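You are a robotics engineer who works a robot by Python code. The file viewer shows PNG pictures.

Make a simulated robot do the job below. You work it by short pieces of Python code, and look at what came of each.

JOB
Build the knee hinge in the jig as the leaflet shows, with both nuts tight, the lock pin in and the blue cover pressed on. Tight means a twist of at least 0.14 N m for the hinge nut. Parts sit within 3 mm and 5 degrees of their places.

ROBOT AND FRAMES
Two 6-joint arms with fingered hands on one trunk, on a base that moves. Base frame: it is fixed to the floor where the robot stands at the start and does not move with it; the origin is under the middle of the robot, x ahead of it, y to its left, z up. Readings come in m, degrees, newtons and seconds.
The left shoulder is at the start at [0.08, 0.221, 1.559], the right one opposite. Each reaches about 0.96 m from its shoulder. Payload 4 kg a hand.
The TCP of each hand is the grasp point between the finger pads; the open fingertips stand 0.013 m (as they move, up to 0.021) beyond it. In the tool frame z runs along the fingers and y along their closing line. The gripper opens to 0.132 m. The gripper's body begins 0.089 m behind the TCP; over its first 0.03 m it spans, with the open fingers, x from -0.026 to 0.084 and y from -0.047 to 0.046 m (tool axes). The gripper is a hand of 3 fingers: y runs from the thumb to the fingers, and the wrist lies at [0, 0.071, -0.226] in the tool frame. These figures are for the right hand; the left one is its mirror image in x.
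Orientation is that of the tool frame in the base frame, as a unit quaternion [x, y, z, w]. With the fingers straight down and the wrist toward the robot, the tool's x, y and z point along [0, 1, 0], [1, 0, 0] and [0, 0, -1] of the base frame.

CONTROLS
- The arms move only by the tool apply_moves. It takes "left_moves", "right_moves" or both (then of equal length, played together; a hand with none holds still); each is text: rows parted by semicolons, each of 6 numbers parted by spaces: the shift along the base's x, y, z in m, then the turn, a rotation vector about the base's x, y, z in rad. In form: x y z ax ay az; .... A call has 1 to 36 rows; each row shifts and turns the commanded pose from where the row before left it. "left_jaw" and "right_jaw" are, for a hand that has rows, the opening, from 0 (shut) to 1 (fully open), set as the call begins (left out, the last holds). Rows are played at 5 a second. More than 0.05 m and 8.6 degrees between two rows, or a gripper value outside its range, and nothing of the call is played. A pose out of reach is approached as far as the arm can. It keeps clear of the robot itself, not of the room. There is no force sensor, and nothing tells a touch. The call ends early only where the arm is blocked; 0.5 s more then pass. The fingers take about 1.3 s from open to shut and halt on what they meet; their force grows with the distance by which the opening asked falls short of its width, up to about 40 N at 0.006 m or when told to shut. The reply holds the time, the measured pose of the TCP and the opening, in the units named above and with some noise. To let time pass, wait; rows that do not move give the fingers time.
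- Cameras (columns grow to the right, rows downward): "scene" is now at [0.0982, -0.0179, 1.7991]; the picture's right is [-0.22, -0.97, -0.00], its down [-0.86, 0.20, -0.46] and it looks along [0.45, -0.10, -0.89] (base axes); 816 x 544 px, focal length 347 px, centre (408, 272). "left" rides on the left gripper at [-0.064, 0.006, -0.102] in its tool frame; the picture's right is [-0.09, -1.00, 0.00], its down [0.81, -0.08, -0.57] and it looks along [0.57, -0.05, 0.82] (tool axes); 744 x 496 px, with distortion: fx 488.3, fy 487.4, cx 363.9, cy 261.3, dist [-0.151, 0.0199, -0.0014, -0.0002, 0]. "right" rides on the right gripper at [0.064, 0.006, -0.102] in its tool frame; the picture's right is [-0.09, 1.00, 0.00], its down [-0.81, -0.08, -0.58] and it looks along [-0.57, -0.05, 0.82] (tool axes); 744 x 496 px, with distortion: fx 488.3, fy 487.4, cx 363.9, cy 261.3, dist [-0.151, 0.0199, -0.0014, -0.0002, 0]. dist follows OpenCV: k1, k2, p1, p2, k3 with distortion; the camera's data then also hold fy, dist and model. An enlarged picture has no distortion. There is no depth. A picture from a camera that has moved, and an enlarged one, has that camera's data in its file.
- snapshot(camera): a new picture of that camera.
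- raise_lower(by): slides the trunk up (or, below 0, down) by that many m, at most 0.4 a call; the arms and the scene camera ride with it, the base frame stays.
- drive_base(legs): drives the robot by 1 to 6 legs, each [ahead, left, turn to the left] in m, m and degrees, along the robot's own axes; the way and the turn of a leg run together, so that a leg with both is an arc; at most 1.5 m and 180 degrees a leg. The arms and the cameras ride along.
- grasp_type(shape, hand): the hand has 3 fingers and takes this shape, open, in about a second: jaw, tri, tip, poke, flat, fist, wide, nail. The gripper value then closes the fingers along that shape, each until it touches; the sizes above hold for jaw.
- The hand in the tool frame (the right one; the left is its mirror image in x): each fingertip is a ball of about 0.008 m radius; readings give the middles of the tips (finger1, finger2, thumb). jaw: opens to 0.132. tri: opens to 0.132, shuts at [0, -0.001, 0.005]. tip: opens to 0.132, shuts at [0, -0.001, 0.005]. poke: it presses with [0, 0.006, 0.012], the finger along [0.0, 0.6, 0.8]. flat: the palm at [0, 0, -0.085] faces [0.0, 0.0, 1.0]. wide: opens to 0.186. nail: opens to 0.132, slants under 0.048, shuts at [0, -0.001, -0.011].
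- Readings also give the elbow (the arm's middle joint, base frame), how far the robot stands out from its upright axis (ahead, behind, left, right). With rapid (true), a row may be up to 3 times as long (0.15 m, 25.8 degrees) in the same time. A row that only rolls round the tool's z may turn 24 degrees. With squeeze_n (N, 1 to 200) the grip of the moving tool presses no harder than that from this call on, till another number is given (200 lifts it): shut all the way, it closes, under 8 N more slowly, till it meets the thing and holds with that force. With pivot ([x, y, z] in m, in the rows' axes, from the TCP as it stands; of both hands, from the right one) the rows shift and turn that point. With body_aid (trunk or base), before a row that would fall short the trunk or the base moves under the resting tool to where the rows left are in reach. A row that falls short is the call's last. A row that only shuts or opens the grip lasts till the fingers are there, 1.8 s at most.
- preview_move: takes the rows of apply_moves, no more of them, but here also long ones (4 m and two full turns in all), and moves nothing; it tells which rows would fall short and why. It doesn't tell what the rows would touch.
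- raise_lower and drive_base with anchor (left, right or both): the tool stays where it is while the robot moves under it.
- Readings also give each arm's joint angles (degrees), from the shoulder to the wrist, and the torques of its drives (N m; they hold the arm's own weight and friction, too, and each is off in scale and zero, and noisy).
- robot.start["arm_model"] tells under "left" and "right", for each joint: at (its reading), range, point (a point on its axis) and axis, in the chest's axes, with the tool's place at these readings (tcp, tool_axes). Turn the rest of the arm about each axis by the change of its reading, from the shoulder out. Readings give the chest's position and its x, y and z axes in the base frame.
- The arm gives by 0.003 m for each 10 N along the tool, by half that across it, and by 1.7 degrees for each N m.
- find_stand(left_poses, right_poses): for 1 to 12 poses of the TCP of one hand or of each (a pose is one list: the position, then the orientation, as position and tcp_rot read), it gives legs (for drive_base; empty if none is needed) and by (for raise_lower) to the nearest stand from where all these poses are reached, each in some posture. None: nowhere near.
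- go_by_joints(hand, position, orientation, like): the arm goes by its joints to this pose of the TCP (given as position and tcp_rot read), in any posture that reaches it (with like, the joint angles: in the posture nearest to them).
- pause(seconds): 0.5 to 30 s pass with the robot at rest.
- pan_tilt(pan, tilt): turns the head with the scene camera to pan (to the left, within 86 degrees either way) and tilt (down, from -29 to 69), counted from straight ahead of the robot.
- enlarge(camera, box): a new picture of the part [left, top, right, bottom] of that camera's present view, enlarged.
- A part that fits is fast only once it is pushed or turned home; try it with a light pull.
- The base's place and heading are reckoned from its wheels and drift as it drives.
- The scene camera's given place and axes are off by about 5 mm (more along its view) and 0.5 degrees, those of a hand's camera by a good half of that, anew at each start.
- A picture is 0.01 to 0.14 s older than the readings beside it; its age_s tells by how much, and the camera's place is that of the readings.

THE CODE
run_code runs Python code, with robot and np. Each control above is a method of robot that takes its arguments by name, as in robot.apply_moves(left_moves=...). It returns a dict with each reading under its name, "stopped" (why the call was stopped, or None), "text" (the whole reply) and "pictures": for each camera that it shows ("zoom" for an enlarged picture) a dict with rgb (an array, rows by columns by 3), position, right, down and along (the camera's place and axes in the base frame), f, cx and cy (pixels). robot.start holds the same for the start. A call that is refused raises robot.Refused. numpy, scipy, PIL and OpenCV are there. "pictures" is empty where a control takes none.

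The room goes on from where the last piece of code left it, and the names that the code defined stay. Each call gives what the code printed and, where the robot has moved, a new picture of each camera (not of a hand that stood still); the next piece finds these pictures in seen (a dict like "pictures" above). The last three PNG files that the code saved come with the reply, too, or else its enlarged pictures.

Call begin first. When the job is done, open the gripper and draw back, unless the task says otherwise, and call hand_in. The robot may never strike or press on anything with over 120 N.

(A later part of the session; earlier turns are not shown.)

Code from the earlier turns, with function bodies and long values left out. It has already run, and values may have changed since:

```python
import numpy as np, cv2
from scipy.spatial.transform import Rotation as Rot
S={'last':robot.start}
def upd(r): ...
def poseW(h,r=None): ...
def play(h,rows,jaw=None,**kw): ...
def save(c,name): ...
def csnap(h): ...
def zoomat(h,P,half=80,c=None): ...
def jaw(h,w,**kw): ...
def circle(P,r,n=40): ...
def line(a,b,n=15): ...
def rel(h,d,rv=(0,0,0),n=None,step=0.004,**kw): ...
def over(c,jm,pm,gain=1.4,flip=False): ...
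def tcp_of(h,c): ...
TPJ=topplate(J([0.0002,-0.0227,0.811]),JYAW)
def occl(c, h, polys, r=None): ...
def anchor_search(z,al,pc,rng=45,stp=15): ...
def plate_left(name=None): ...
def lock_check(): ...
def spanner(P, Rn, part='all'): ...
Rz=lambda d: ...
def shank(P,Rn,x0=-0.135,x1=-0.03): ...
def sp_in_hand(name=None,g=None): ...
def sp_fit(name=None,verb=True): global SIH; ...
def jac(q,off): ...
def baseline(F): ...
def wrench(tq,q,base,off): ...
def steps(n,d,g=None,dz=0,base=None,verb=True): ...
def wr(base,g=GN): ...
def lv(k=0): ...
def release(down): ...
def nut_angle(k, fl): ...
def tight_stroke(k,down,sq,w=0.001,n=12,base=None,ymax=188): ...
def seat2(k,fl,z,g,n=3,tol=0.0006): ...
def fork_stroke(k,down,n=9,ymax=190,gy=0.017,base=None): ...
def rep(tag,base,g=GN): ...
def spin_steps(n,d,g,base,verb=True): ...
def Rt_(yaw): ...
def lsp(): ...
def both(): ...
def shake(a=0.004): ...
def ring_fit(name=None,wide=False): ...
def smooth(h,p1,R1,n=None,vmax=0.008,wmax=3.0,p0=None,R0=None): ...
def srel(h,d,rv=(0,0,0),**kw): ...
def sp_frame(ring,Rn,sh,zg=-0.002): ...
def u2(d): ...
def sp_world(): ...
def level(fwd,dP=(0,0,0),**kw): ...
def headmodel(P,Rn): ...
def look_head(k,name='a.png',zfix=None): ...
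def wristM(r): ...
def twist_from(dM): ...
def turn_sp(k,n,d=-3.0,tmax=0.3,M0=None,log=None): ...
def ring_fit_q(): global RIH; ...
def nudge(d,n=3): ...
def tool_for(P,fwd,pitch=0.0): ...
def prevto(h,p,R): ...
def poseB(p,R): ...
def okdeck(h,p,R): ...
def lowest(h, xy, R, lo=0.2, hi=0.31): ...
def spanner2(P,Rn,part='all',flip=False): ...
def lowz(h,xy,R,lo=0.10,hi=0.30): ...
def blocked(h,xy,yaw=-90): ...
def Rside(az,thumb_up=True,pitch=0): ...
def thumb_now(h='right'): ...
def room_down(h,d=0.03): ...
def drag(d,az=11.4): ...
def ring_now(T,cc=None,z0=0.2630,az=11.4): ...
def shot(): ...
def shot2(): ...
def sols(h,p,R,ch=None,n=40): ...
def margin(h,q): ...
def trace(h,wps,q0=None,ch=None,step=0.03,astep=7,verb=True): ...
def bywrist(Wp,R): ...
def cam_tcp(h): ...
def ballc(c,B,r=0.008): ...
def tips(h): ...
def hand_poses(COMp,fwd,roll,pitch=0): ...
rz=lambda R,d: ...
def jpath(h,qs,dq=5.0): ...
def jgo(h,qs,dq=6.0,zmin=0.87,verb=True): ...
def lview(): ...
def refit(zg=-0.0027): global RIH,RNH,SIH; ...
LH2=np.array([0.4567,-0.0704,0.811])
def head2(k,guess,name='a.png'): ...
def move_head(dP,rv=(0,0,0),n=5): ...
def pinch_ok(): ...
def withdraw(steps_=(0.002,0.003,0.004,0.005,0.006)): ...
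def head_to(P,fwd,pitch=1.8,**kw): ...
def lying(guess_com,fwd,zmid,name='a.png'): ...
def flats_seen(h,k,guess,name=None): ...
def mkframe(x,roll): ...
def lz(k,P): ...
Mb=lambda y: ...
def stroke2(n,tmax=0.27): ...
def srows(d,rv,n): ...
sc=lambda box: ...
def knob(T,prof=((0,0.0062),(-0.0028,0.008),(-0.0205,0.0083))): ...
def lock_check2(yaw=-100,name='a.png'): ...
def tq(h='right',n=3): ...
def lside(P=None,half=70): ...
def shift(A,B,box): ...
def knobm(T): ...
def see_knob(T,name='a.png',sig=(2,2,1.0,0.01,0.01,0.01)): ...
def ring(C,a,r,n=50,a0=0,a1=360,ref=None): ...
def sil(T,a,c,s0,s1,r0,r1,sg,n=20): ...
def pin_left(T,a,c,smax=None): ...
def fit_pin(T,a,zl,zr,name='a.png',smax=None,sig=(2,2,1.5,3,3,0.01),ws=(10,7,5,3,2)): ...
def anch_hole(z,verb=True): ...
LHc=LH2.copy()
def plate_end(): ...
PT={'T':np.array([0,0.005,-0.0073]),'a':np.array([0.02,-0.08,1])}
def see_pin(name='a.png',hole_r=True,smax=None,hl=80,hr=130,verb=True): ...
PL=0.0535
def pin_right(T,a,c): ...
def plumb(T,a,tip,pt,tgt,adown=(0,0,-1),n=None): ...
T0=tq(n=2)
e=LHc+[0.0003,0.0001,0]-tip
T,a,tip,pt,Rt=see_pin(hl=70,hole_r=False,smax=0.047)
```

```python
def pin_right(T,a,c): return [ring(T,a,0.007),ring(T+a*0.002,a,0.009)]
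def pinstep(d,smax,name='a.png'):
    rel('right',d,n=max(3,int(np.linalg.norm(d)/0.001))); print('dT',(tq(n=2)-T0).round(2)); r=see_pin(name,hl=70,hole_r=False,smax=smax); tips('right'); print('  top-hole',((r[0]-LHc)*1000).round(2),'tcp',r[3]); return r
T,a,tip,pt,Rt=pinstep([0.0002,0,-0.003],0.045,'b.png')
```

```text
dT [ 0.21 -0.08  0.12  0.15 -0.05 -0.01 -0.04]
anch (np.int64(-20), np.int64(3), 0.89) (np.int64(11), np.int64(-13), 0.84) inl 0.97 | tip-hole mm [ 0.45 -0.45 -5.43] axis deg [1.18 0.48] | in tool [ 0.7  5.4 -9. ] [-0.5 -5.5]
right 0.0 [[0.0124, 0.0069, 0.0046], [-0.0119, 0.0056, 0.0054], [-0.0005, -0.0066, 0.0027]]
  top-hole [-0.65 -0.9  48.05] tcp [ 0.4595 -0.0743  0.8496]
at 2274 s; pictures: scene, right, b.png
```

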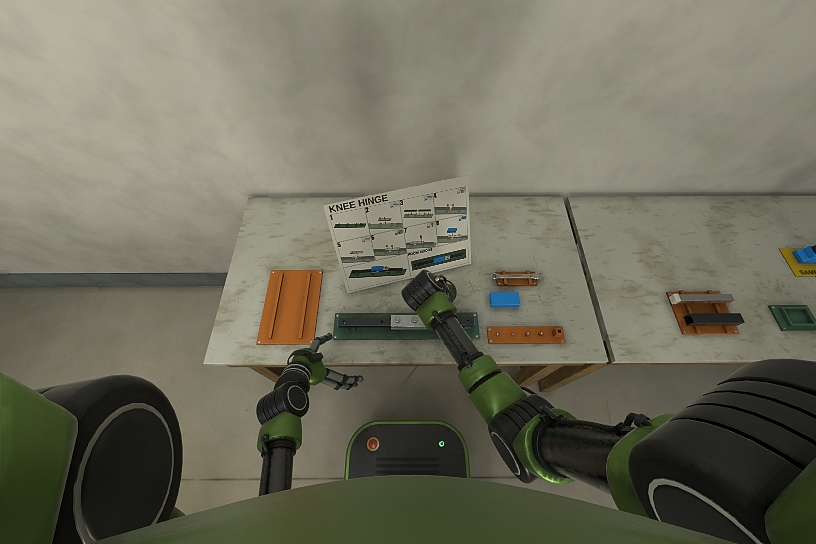

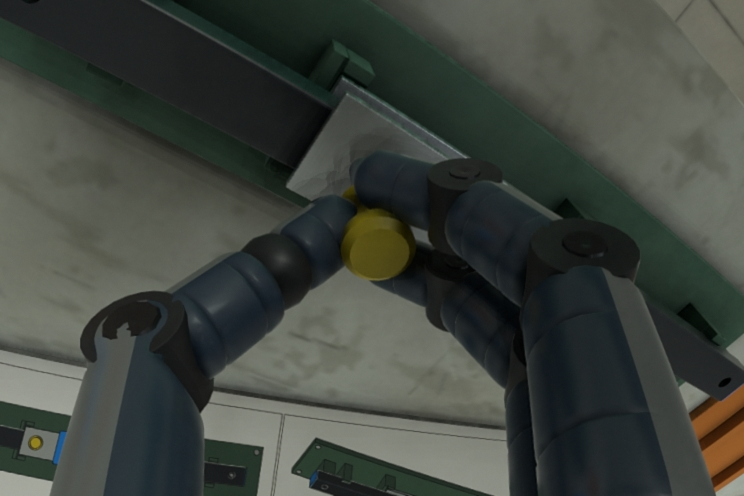

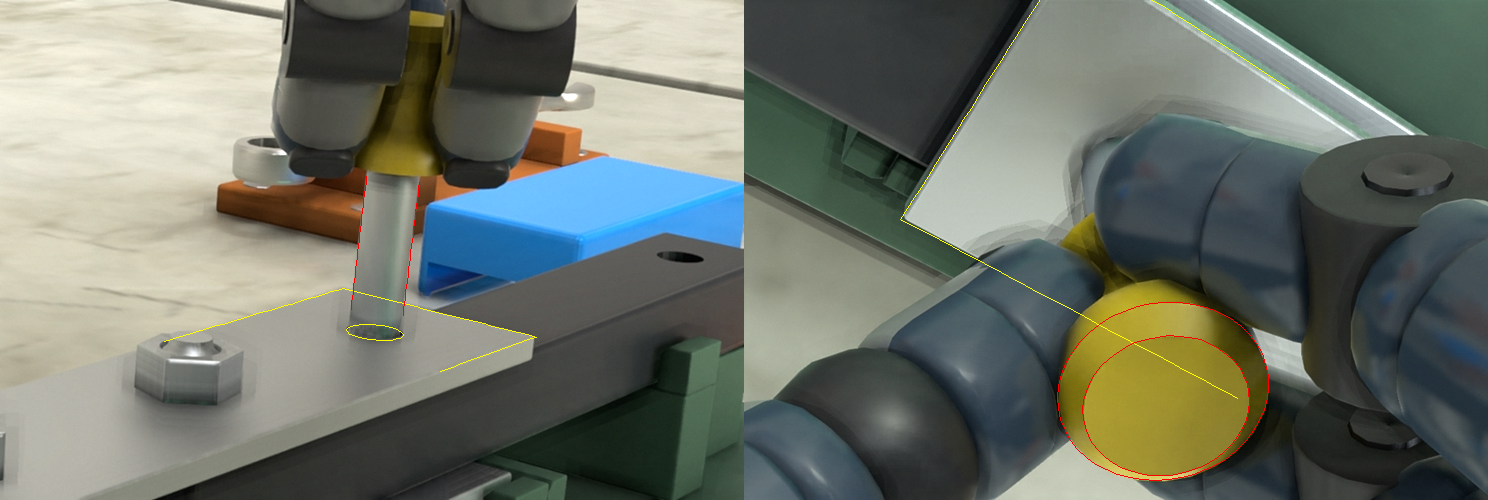

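```python
T,a,tip,pt,Rt=pinstep([0.0005,0.0007,-0.005],0.041,'b.png')
```

```text
dT [-0.13 -1.28  0.06 -0.96  0.15 -0.01 -0.01]
anch (np.int64(-20), np.int64(3), 0.87) (np.int64(7), np.int64(-17), 0.98) inl 0.96 | tip-hole mm [ 0.69  0.07 -8.08] axis deg [ 2.55 -1.84] | in tool [ 0.5  6.6 -9.4] [-0.1 -8.1]
right 0.0 [[0.0124, 0.0069, 0.0046], [-0.0119, 0.0056, 0.0054], [-0.0006, -0.0066, 0.003]]
  top-hole [-1.7   1.79 45.34] tcp [ 0.4591 -0.0727  0.8464]
at 2276 s; pictures: scene, right, b.png
```

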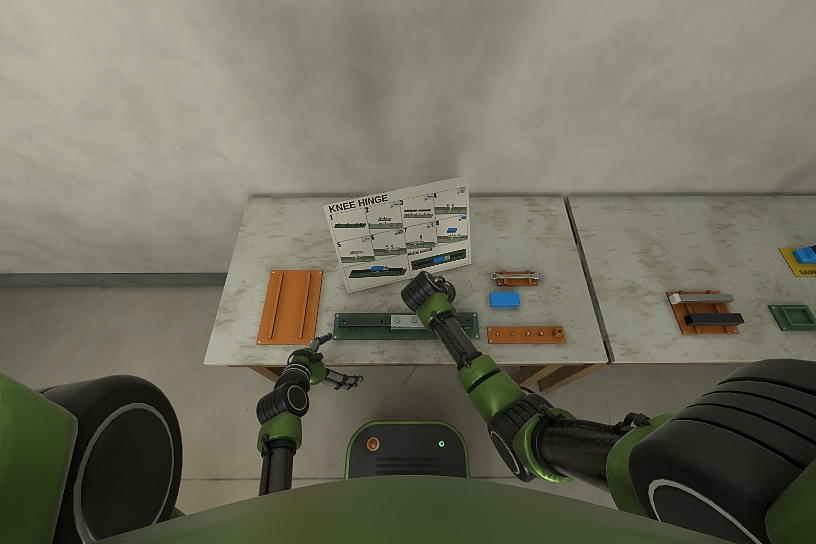

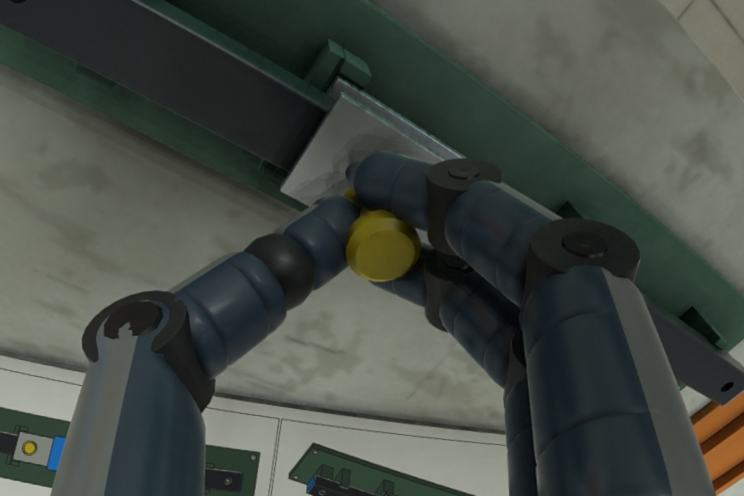

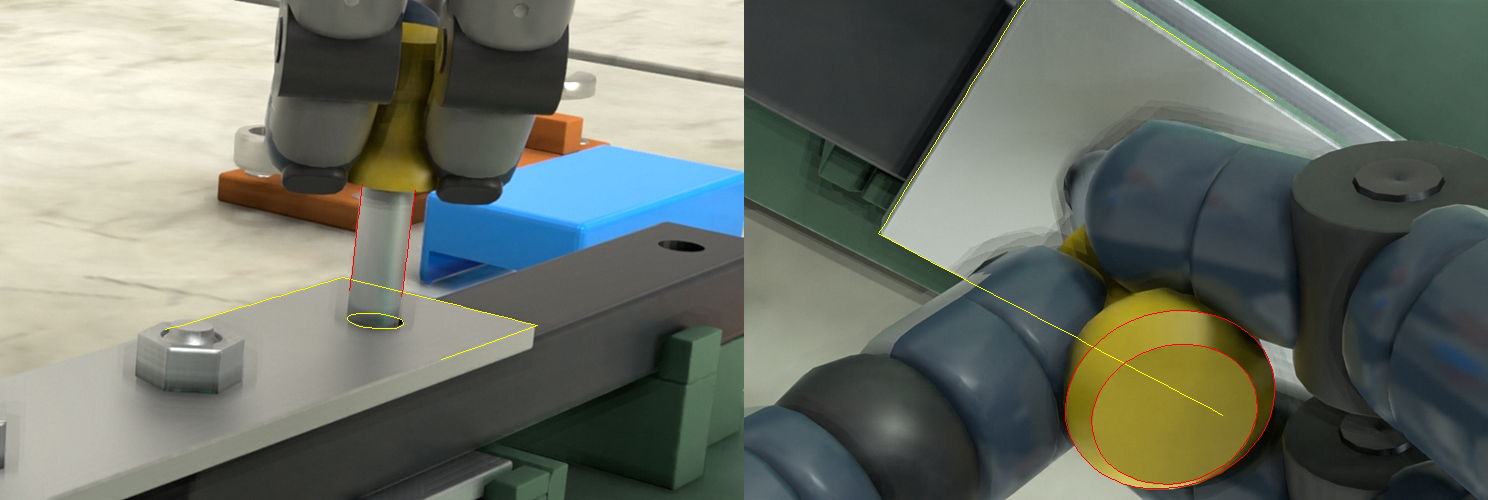

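```python
T,a,tip,pt,Rt=pinstep([0.0016,-0.0016,-0.002],0.039,'b.png')
```

```text
dT [ 0.47 -2.33  0.02 -2.27  0.08  0.01 -0.03]
anch (np.int64(-19), np.int64(4), 0.92) (np.int64(11), np.int64(-14), 0.96) inl 0.96 | tip-hole mm [ 0.53  0.26 -8.37] axis deg [0.56 1.4 ] | in tool [ 1.   5.8 -9.9] [-0.5 -4.5]
right 0.0 [[0.0124, 0.0069, 0.0046], [-0.0119, 0.0056, 0.0054], [-0.0006, -0.0066, 0.003]]
  top-hole [ 0.01 -1.05 45.11] tcp [ 0.4606 -0.0746  0.8458]
at 2279 s; pictures: scene, b.png
```

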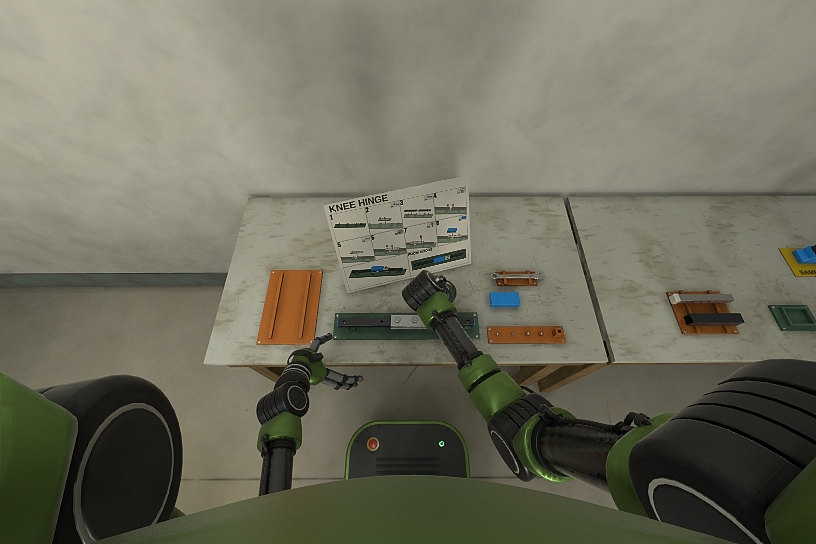

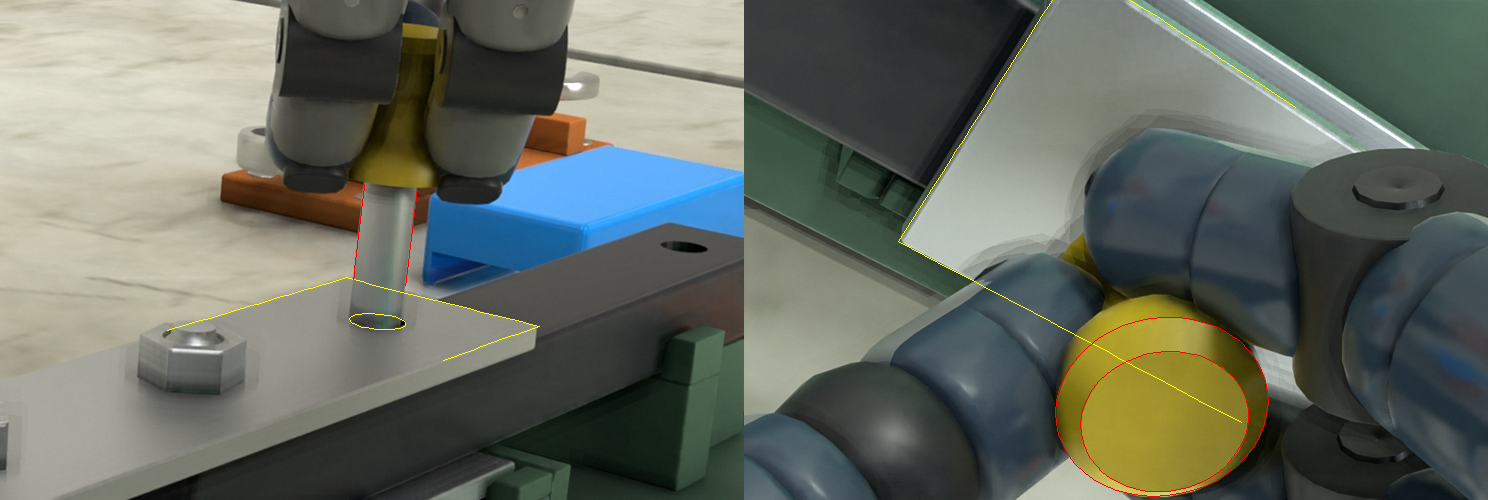

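```python
T,a,tip,pt,Rt=pinstep([0.0003,0.0006,-0.002],0.037,'b.png')
```

```text
dT [ 0.11 -2.82  0.22 -3.18  0.24  0.42  0.16]
anch (np.int64(-8), np.int64(4), 0.9) (np.int64(12), np.int64(-14), 0.96) inl 0.94 | tip-hole mm [ 0.38  0.09 -8.9 ] axis deg [-0.58 -0.67] | in tool [  0.5   6.1 -10.5] [ 1.6 -5.3]
right 0.0002 [[0.0121, 0.0068, 0.0042], [-0.0119, 0.0056, 0.0054], [-0.0006, -0.0066, 0.003]]
  top-hole [ 0.92  0.72 44.59] tcp [ 0.4613 -0.0734  0.8446]
at 2281 s; pictures: scene, b.png
```

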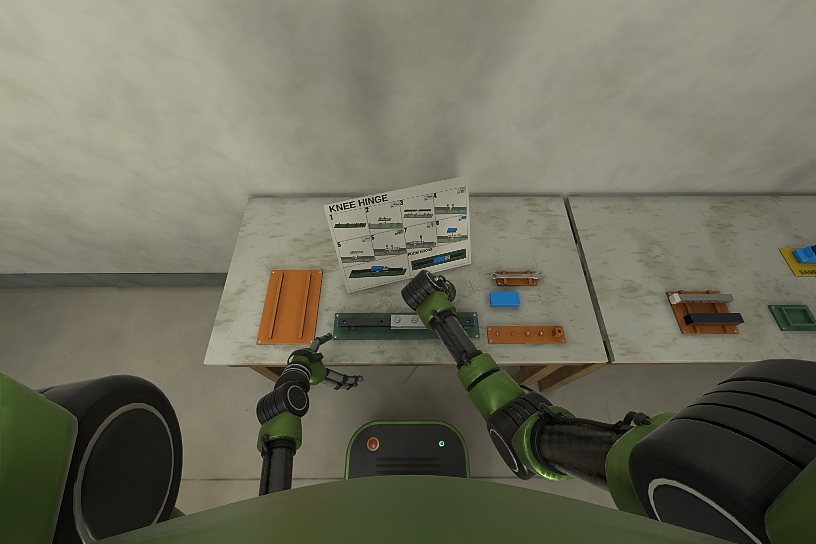

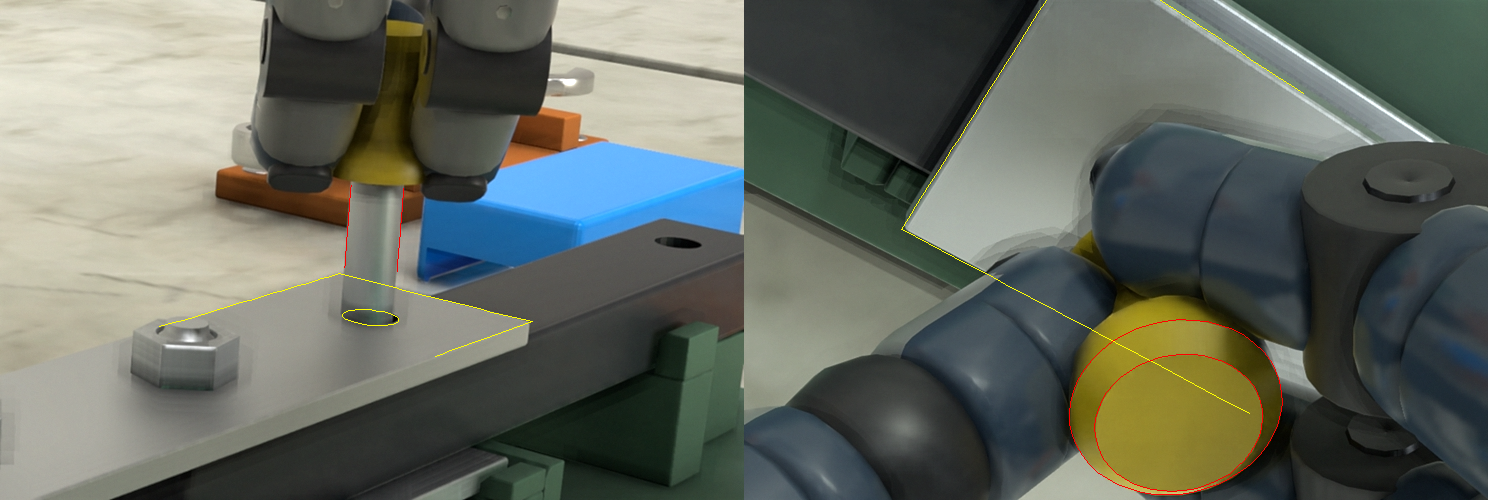

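```python
T,a,tip,pt,Rt=pinstep([-0.0004,-0.0004,-0.002],0.037,'b.png')
```

```text
dT [ 0.32 -4.92  0.08 -4.49  0.36  0.23  0.09]
anch (np.int64(-8), np.int64(4), 0.87) (np.int64(12), np.int64(-14), 0.91) inl 0.95 | tip-hole mm [ 0.41  0.17 -8.97] axis deg [-0.37  0.08] | in tool [  0.6   5.9 -10.7] [ 1.1 -4.8]
right 0.0005 [[0.0121, 0.0068, 0.0042], [-0.0119, 0.0056, 0.0054], [-0.0006, -0.0066, 0.003]]
  top-hole [ 0.76  0.09 44.53] tcp [ 0.4611 -0.0737  0.8443]
at 2283 s; pictures: scene, b.png
```

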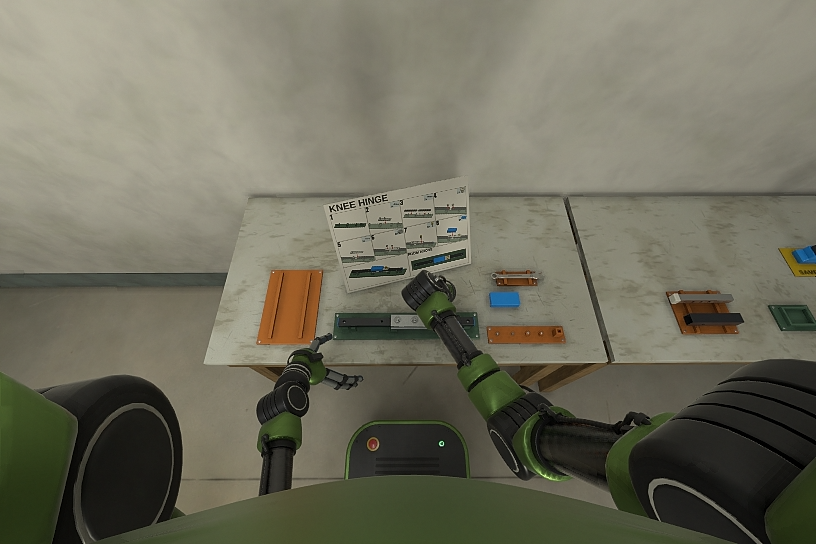

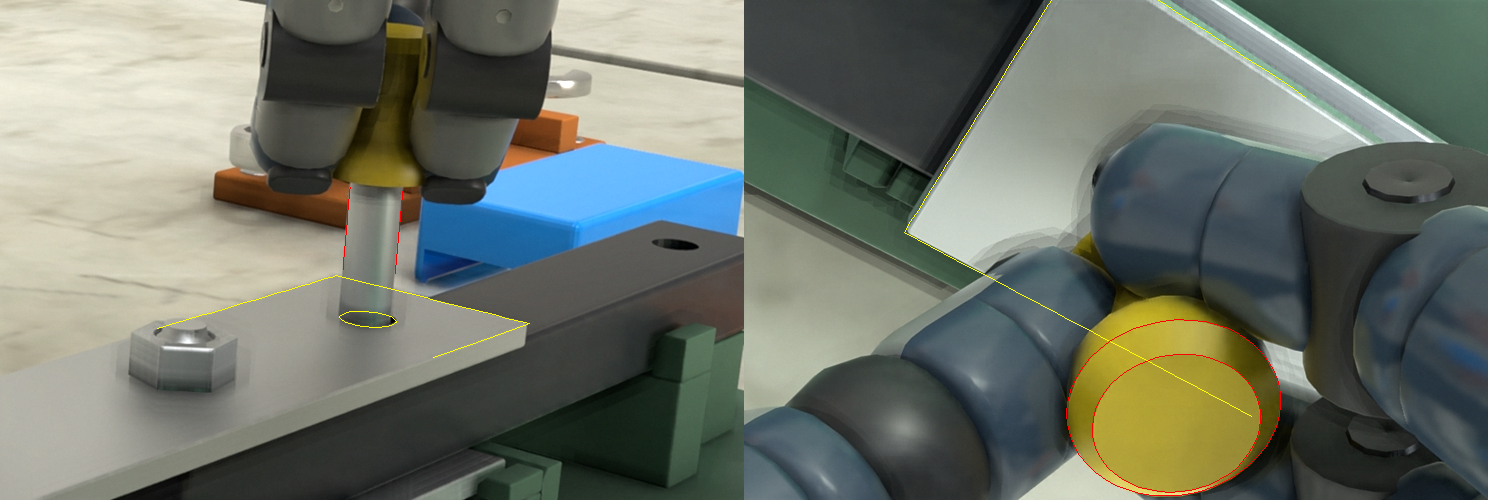

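```python
def twist(h,ctr_off,angs,dz=0.0,stp=3.0):
    # ctr_off: axis point minus TCP (W), rows keep the axis in place
    off=-np.array(ctr_off,float); off[2]=0; rows=[]; tot=sum(abs(x) for x in angs)
    for A in angs:
        n=int(np.ceil(abs(A)/stp))
        for i in range(n):
            o2=Rot.from_euler('z',A/n,degrees=True).apply(off); rows.append(np.r_[o2-off+[0,0,dz*abs(A/n)/tot],0,0,np.radians(A/n)]); off=o2
    return play(h,rows)
W_=T+a*0.012
twist('right',W_-pt,[15,-30,15]); print('dT',(tq(n=2)-T0).round(2))
T,a,tip,pt,Rt=see_pin('b.png',hl=70,hole_r=False,smax=0.034); tips('right'); print(((T-LHc)*1000).round(2))
```

```text
dT [ 0.06 -2.99  0.1  -3.06  0.18  0.3   0.06]
anch (np.int64(-7), np.int64(4), 0.91) (np.int64(10), np.int64(-6), 0.96) inl 0.98 | tip-hole mm [  0.68   0.46 -12.99] axis deg [1.8  2.16] | in tool [  2.2   6.2 -10.6] [-2. -5.]
right 0.0003 [[0.0121, 0.0081, 0.0049], [-0.0128, 0.0052, 0.0047], [-0.0006, -0.0066, 0.003]]
[-1.   -1.56 40.45]
at 2289 s; pictures: scene, b.png
```

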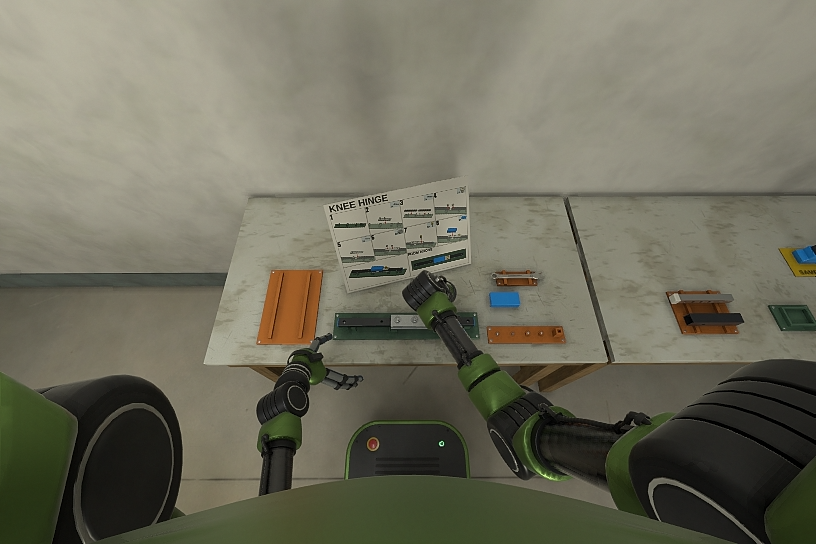

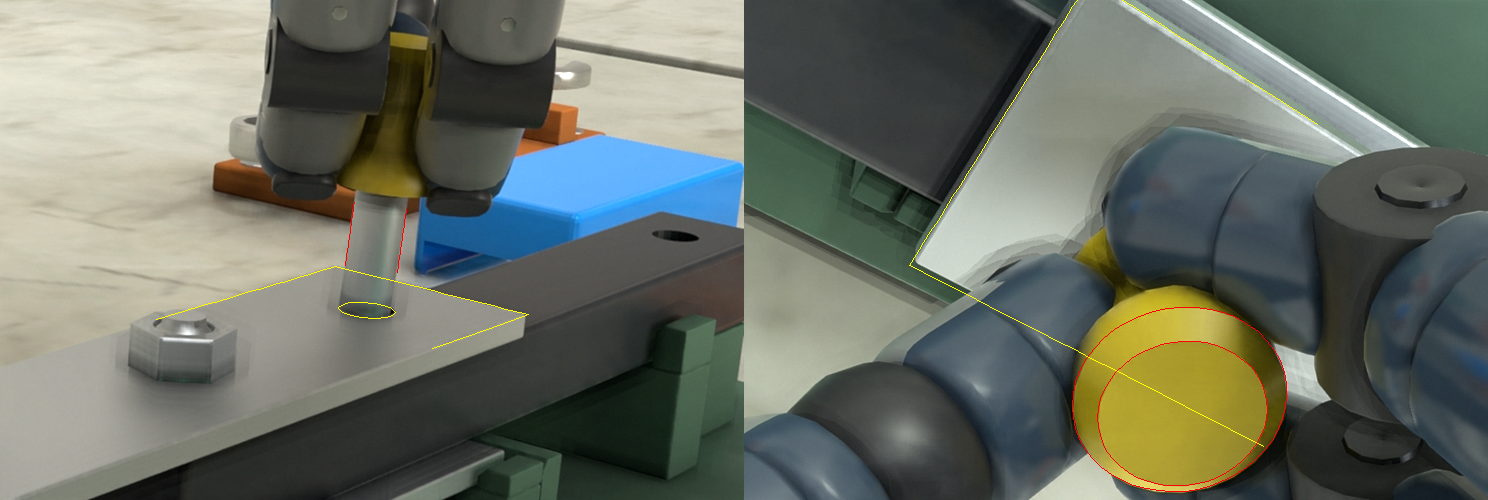

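```python
def pin_depth(name='a.png'):
    # knob's lower flange against the hole, left camera only
    zl=zoomat('left',LHc+[0,0,0.01],62); am=plate_end(); zl,i1=anchor_search(zl,am,LHc,rng=28); return zl,i1
rel('right',[0.0006,0.0006,0],n=2)
twist('right',(T+a*0.012)-pt,[12,-24,12],dz=-0.004); print('dT',(tq(n=2)-T0).round(2))
T,a,tip,pt,Rt=see_pin('b.png',hl=70,hole_r=False,smax=0.032); tips('right'); print(((T-LHc)*1000).round(2))
```

```text
dT [-0.01 -0.44 -0.02 -1.2   0.09  0.34  0.07]
anch (np.int64(-7), np.int64(4), 0.95) (np.int64(8), np.int64(-25), 1.0) inl 0.98 | tip-hole mm [  1.09   0.26 -16.05] axis deg [2.63 0.81] | in tool [ 1.9  6.7 -9.9] [-2.1 -6.1]
right 0.0001 [[0.0121, 0.0081, 0.0049], [-0.0115, 0.005, 0.0051], [-0.0006, -0.0066, 0.003]]
[-1.36 -0.5  37.39]
at 2295 s; pictures: scene, right, b.png
```

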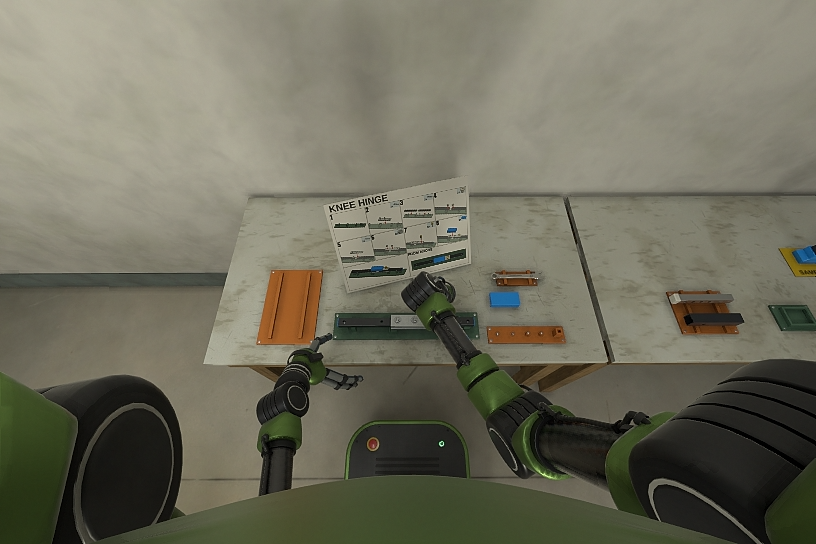

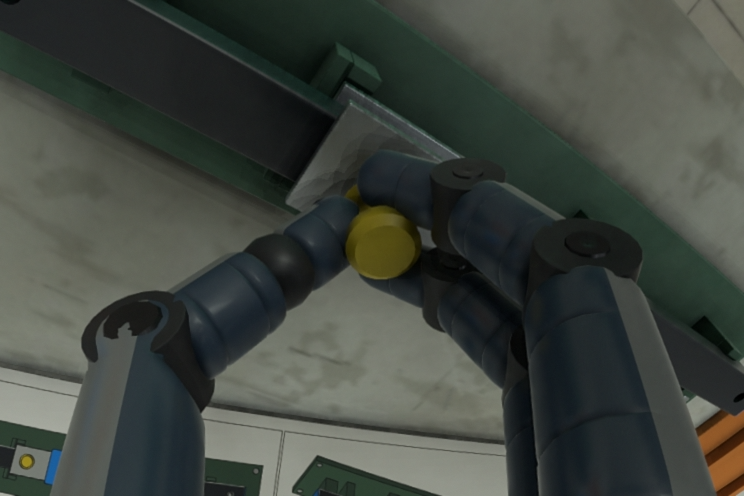

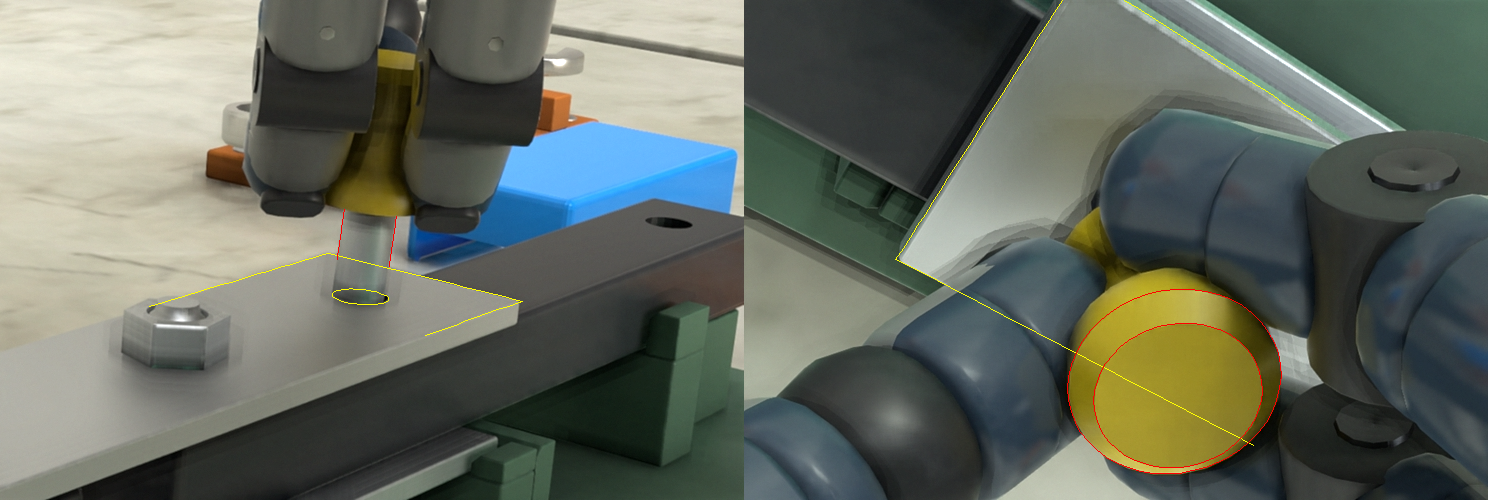

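```python
twist('right',(T+a*0.012)-pt,[12,-24,12],dz=-0.006); print('dT',(tq(n=2)-T0).round(2))
T,a,tip,pt,Rt=see_pin('b.png',hl=70,hole_r=False,smax=0.029); tips('right'); print(((T-LHc)*1000).round(2))
```

```text
dT [ 0.03  0.22 -0.09 -0.81  0.06  0.1   0.02]
anch (np.int64(-18), np.int64(2), 0.83) (np.int64(11), np.int64(-11), 0.89) inl 0.88 | tip-hole mm [  1.33   1.15 -25.96] axis deg [2.84 1.58] | in tool [ 2.1  6.5 -9.4] [-2.6 -5.6]
right 0.0 [[0.0121, 0.0081, 0.0049], [-0.0115, 0.005, 0.0051], [0.0001, -0.0073, 0.0039]]
[-1.32 -0.33 27.45]
at 2300 s; pictures: scene, right, b.png
```

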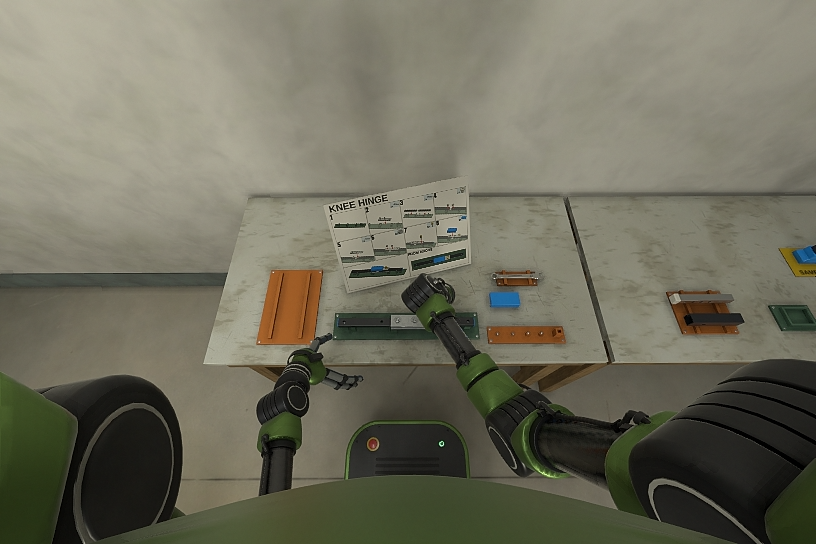

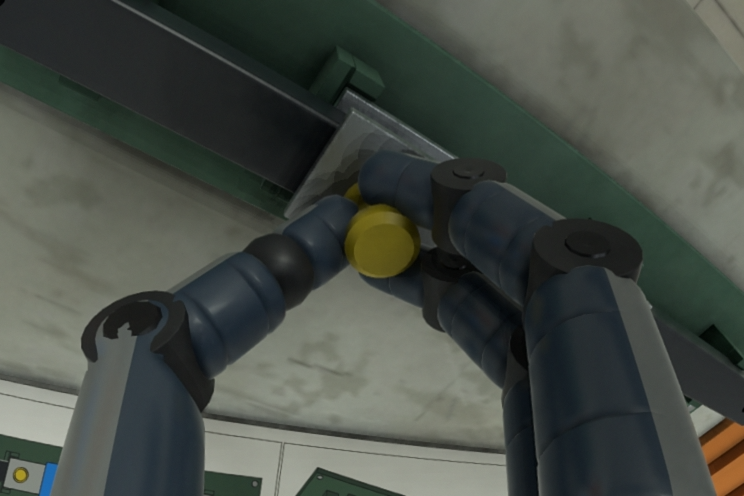

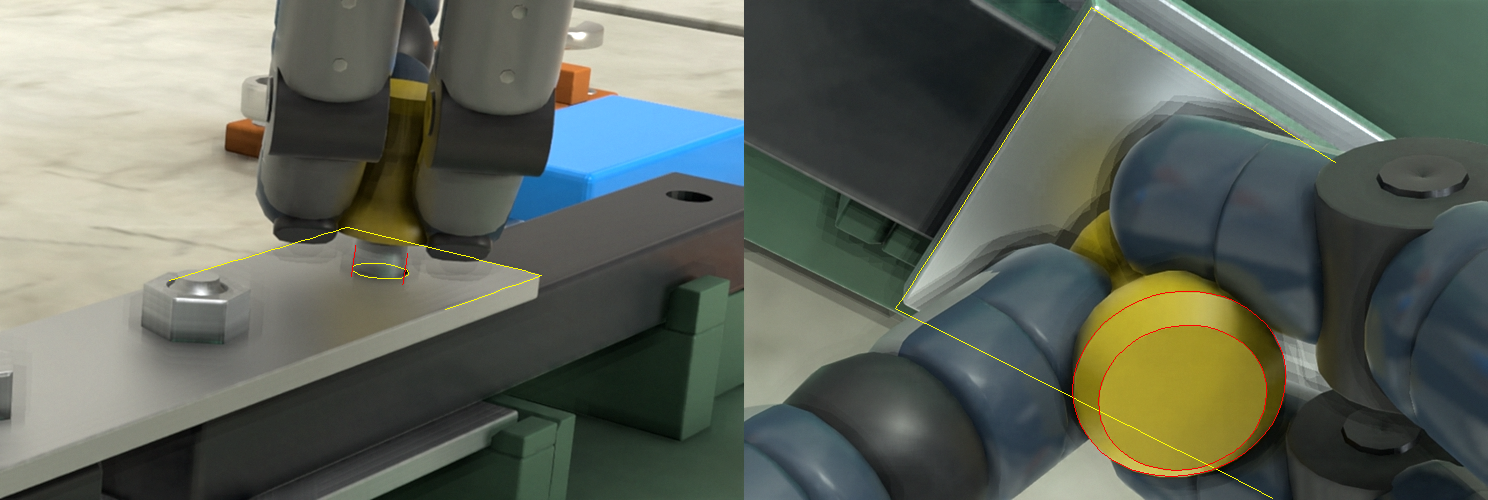

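```python
twist('right',(T+a*0.012)-pt,[10,-20,10],dz=-0.0028); print('dT',(tq(n=2)-T0).round(2))
za=zoomat('left',LHc+[0,0,0.0],62)
jaw('right',0.03); upd(robot.pause(seconds=0.5)); tips('right')
rel('right',[0,0,0.035],n=6); upd(robot.pause(seconds=0.5))
zb=zoomat('left',LHc+[0,0,0.0],62)
save((np.hstack([np.asarray(za['rgb'])[::-1,::-1],np.asarray(zb['rgb'])[::-1,::-1]])*1.5).clip(0,255).astype(np.uint8),'a.png')
```

```text
dT [ 0.05 -2.06  0.06 -2.12  0.12  0.1   0.  ]
right 0.0319 [[0.0121, 0.0227, 0.0053], [-0.0118, 0.0242, 0.0049], [-0.0001, -0.0244, 0.0038]]
at 2308 s; pictures: scene, right, a.png
```

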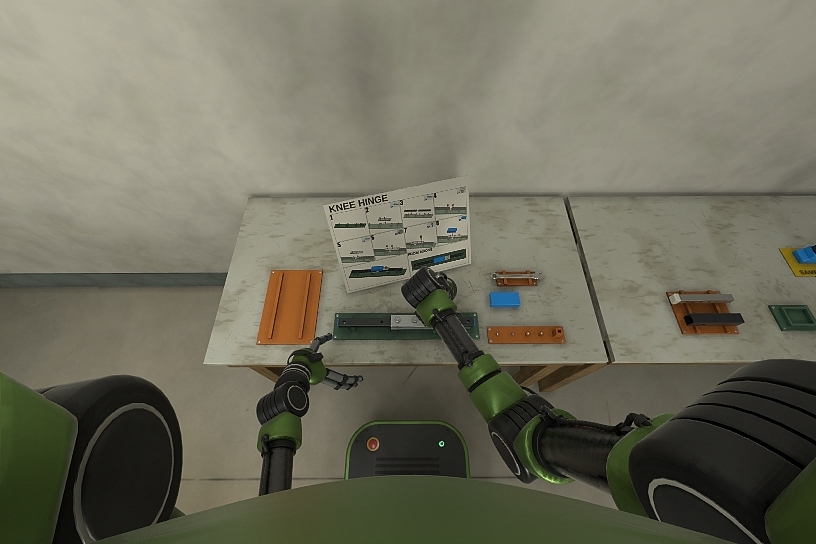

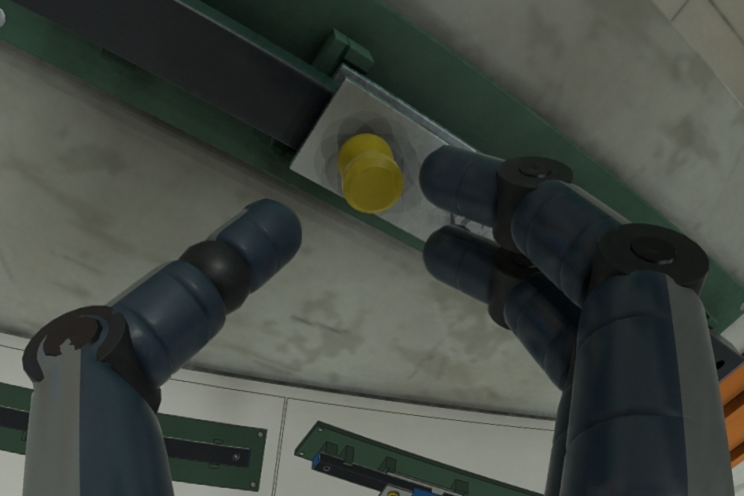

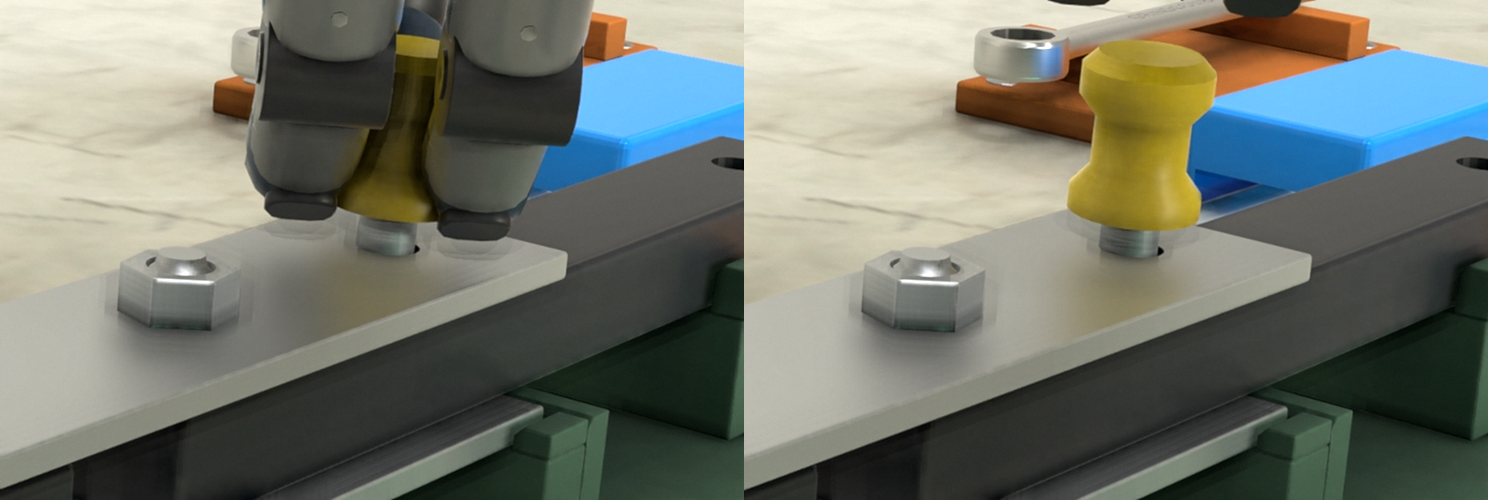

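```python
p,R=poseW('right'); smooth('right',np.array([0.4585,-0.0745,0.868]),128)
T=np.array([LHc[0]-0.0012,LHc[1]-0.0003,0.8395])
Tk,pt,Rt=see_knob(T,'b.png',sig=(2,2,1.5,2,2,0.01))
jaw('right',0.002,squeeze_n=30); upd(robot.pause(seconds=0.5)); tips('right')
tp=np.array(S['last']['right_fingertips']); yf=tp[:2,1].mean(); yt=tp[2,1]; y0=(0.012**2+yf**2-yt**2)/(2*(yf-yt)); print('cup centre',y0,'radius',y0-yt)
```

```text
knob top [ 0.4553 -0.0696  0.8376] {'n': 98, 'inl': 0.95, 'sd': array([0.17, 0.13, 0.44, 0.65, 0.62, 0.01])} in tool mm [-0.7  7.4 30.9] tcp cam [ 0.4592 -0.076   0.8685] read [ 0.4586 -0.0747  0.868 ]
right 0.0001 [[0.0123, -0.0022, 0.0027], [-0.0114, -0.0021, 0.0017], [0.0001, 0.0, -0.0006]]
cup centre -0.03456337209302326 radius -0.03456337209302326
at 2313 s; pictures: scene, right, b.png
```

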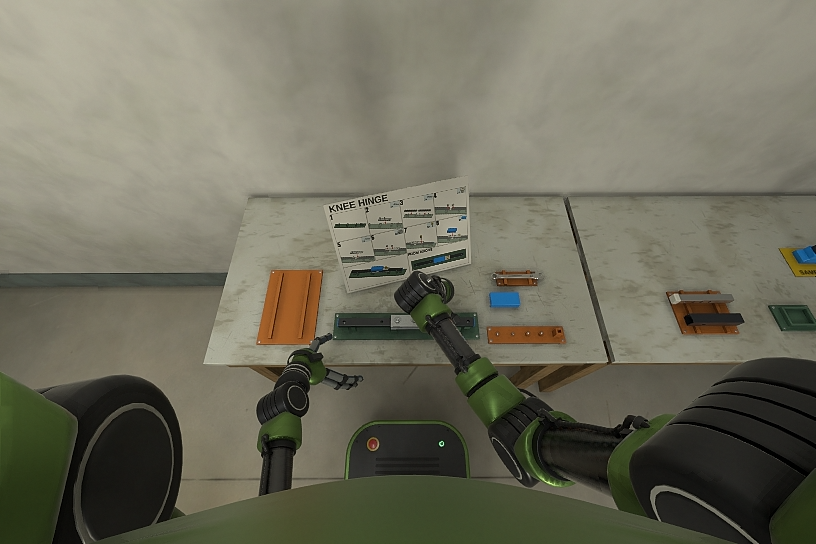

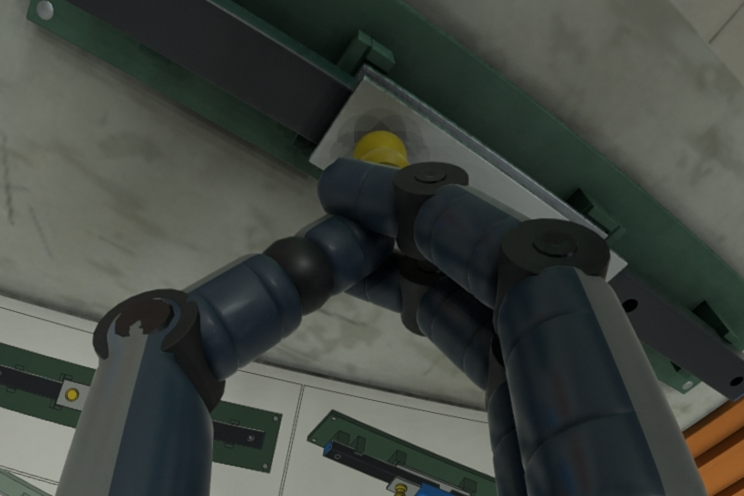

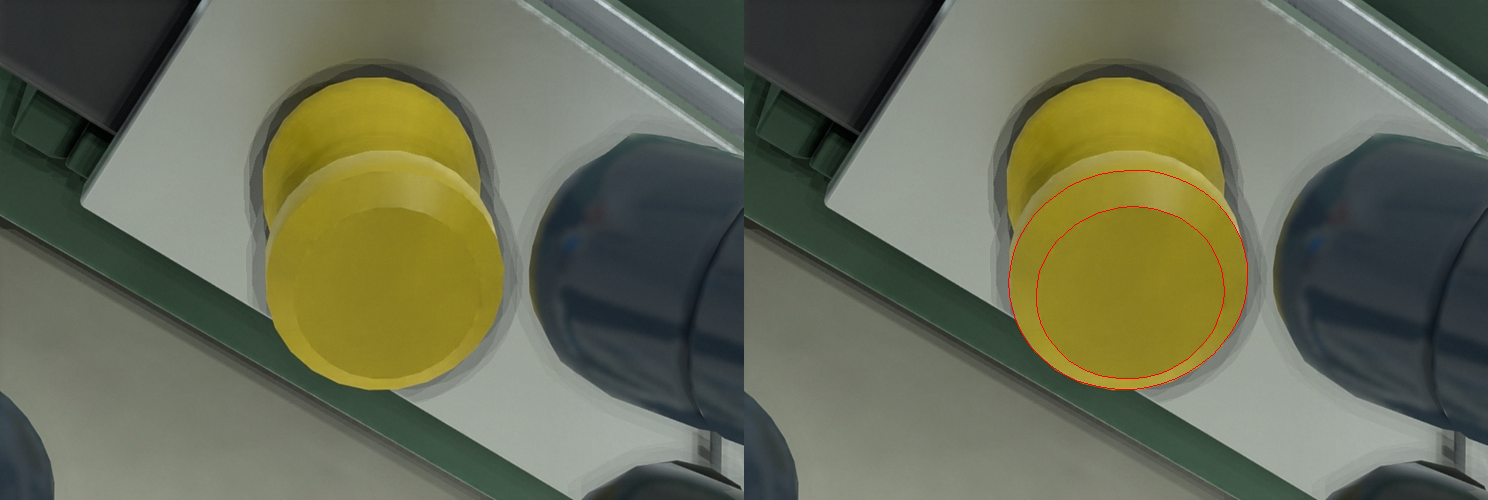

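```python
jaw('right',0.03); upd(robot.pause(seconds=0.5)); tips('right')
jaw('right',0.005); upd(robot.pause(seconds=0.5)); tips('right')
tp=np.array(S['last']['right_fingertips']); yf=tp[:2,1].mean(); yt=tp[2,1]; y0=(0.012**2+yf**2-yt**2)/(2*(yf-yt)); print('cup centre',y0,'radius',y0-yt)
```

```text
right 0.029 [[0.0125, 0.0232, 0.0053], [-0.0125, 0.024, 0.0048], [0.0004, -0.0231, 0.0047]]
right 0.0047 [[0.0119, 0.0095, 0.0049], [-0.0114, 0.0098, 0.0044], [0.0005, -0.012, 0.0043]]
cup centre 0.0021506351039260966 radius 0.014150635103926097
at 2316 s; pictures: scene, right
```

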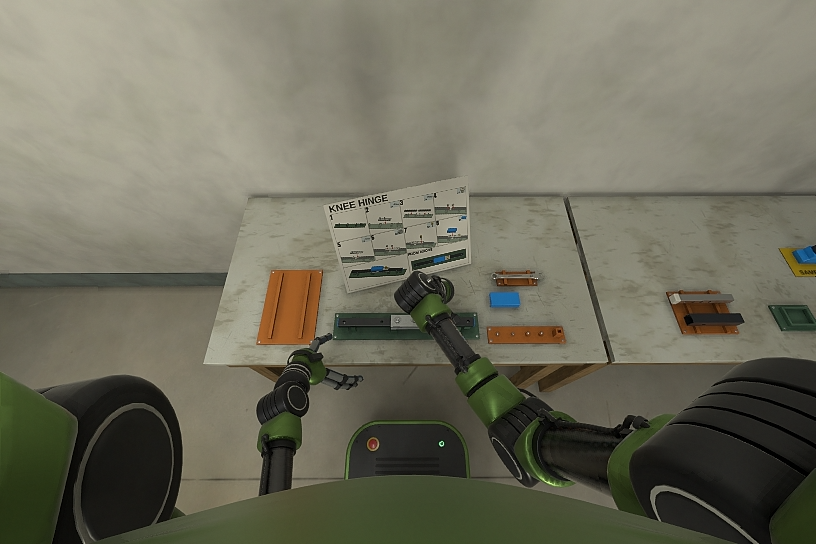

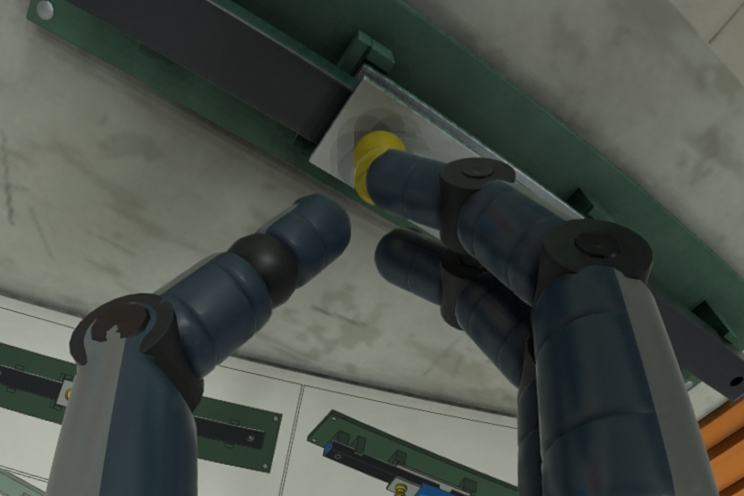

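```python
def lview(P=None,half=62): return np.asarray(zoomat('left',LHc+[0,0,0.008] if P is None else P,half)['rgb'])[::-1,::-1]
def show(ims,name='a.png',g=1.5): save((np.hstack(ims)*float(g)).clip(0,255).astype(np.uint8),name)
d=Rt@np.array([-0.0007,0.0074-0.0023,0.0309-0.013]); rel('right',d,n=6); T0=tq(n=2); i0=lview()
for i in range(3):
    rel('right',[0,0,-0.002],n=3); dT=tq(n=2)-T0; print(dT.round(2)); tips('right')
    if dT[1]<-3: break
show([i0,lview()])
```

```text
[-0.08  0.25  0.03 -0.09 -0.01 -0.01 -0.02]
right 0.0045 [[0.0119, 0.0095, 0.0049], [-0.0122, 0.0112, 0.0052], [0.0005, -0.012, 0.0043]]
[-0.05  0.09  0.09 -0.17  0.05  0.03 -0.02]
right 0.0045 [[0.0119, 0.0095, 0.0049], [-0.0122, 0.0112, 0.0052], [0.0005, -0.012, 0.0043]]
[-0.4   0.07  0.22 -0.34  0.09  0.02 -0.01]
right 0.0046 [[0.0119, 0.0095, 0.0049], [-0.0122, 0.0112, 0.0052], [0.0005, -0.012, 0.0043]]
at 2325 s; pictures: scene, right, a.png
```

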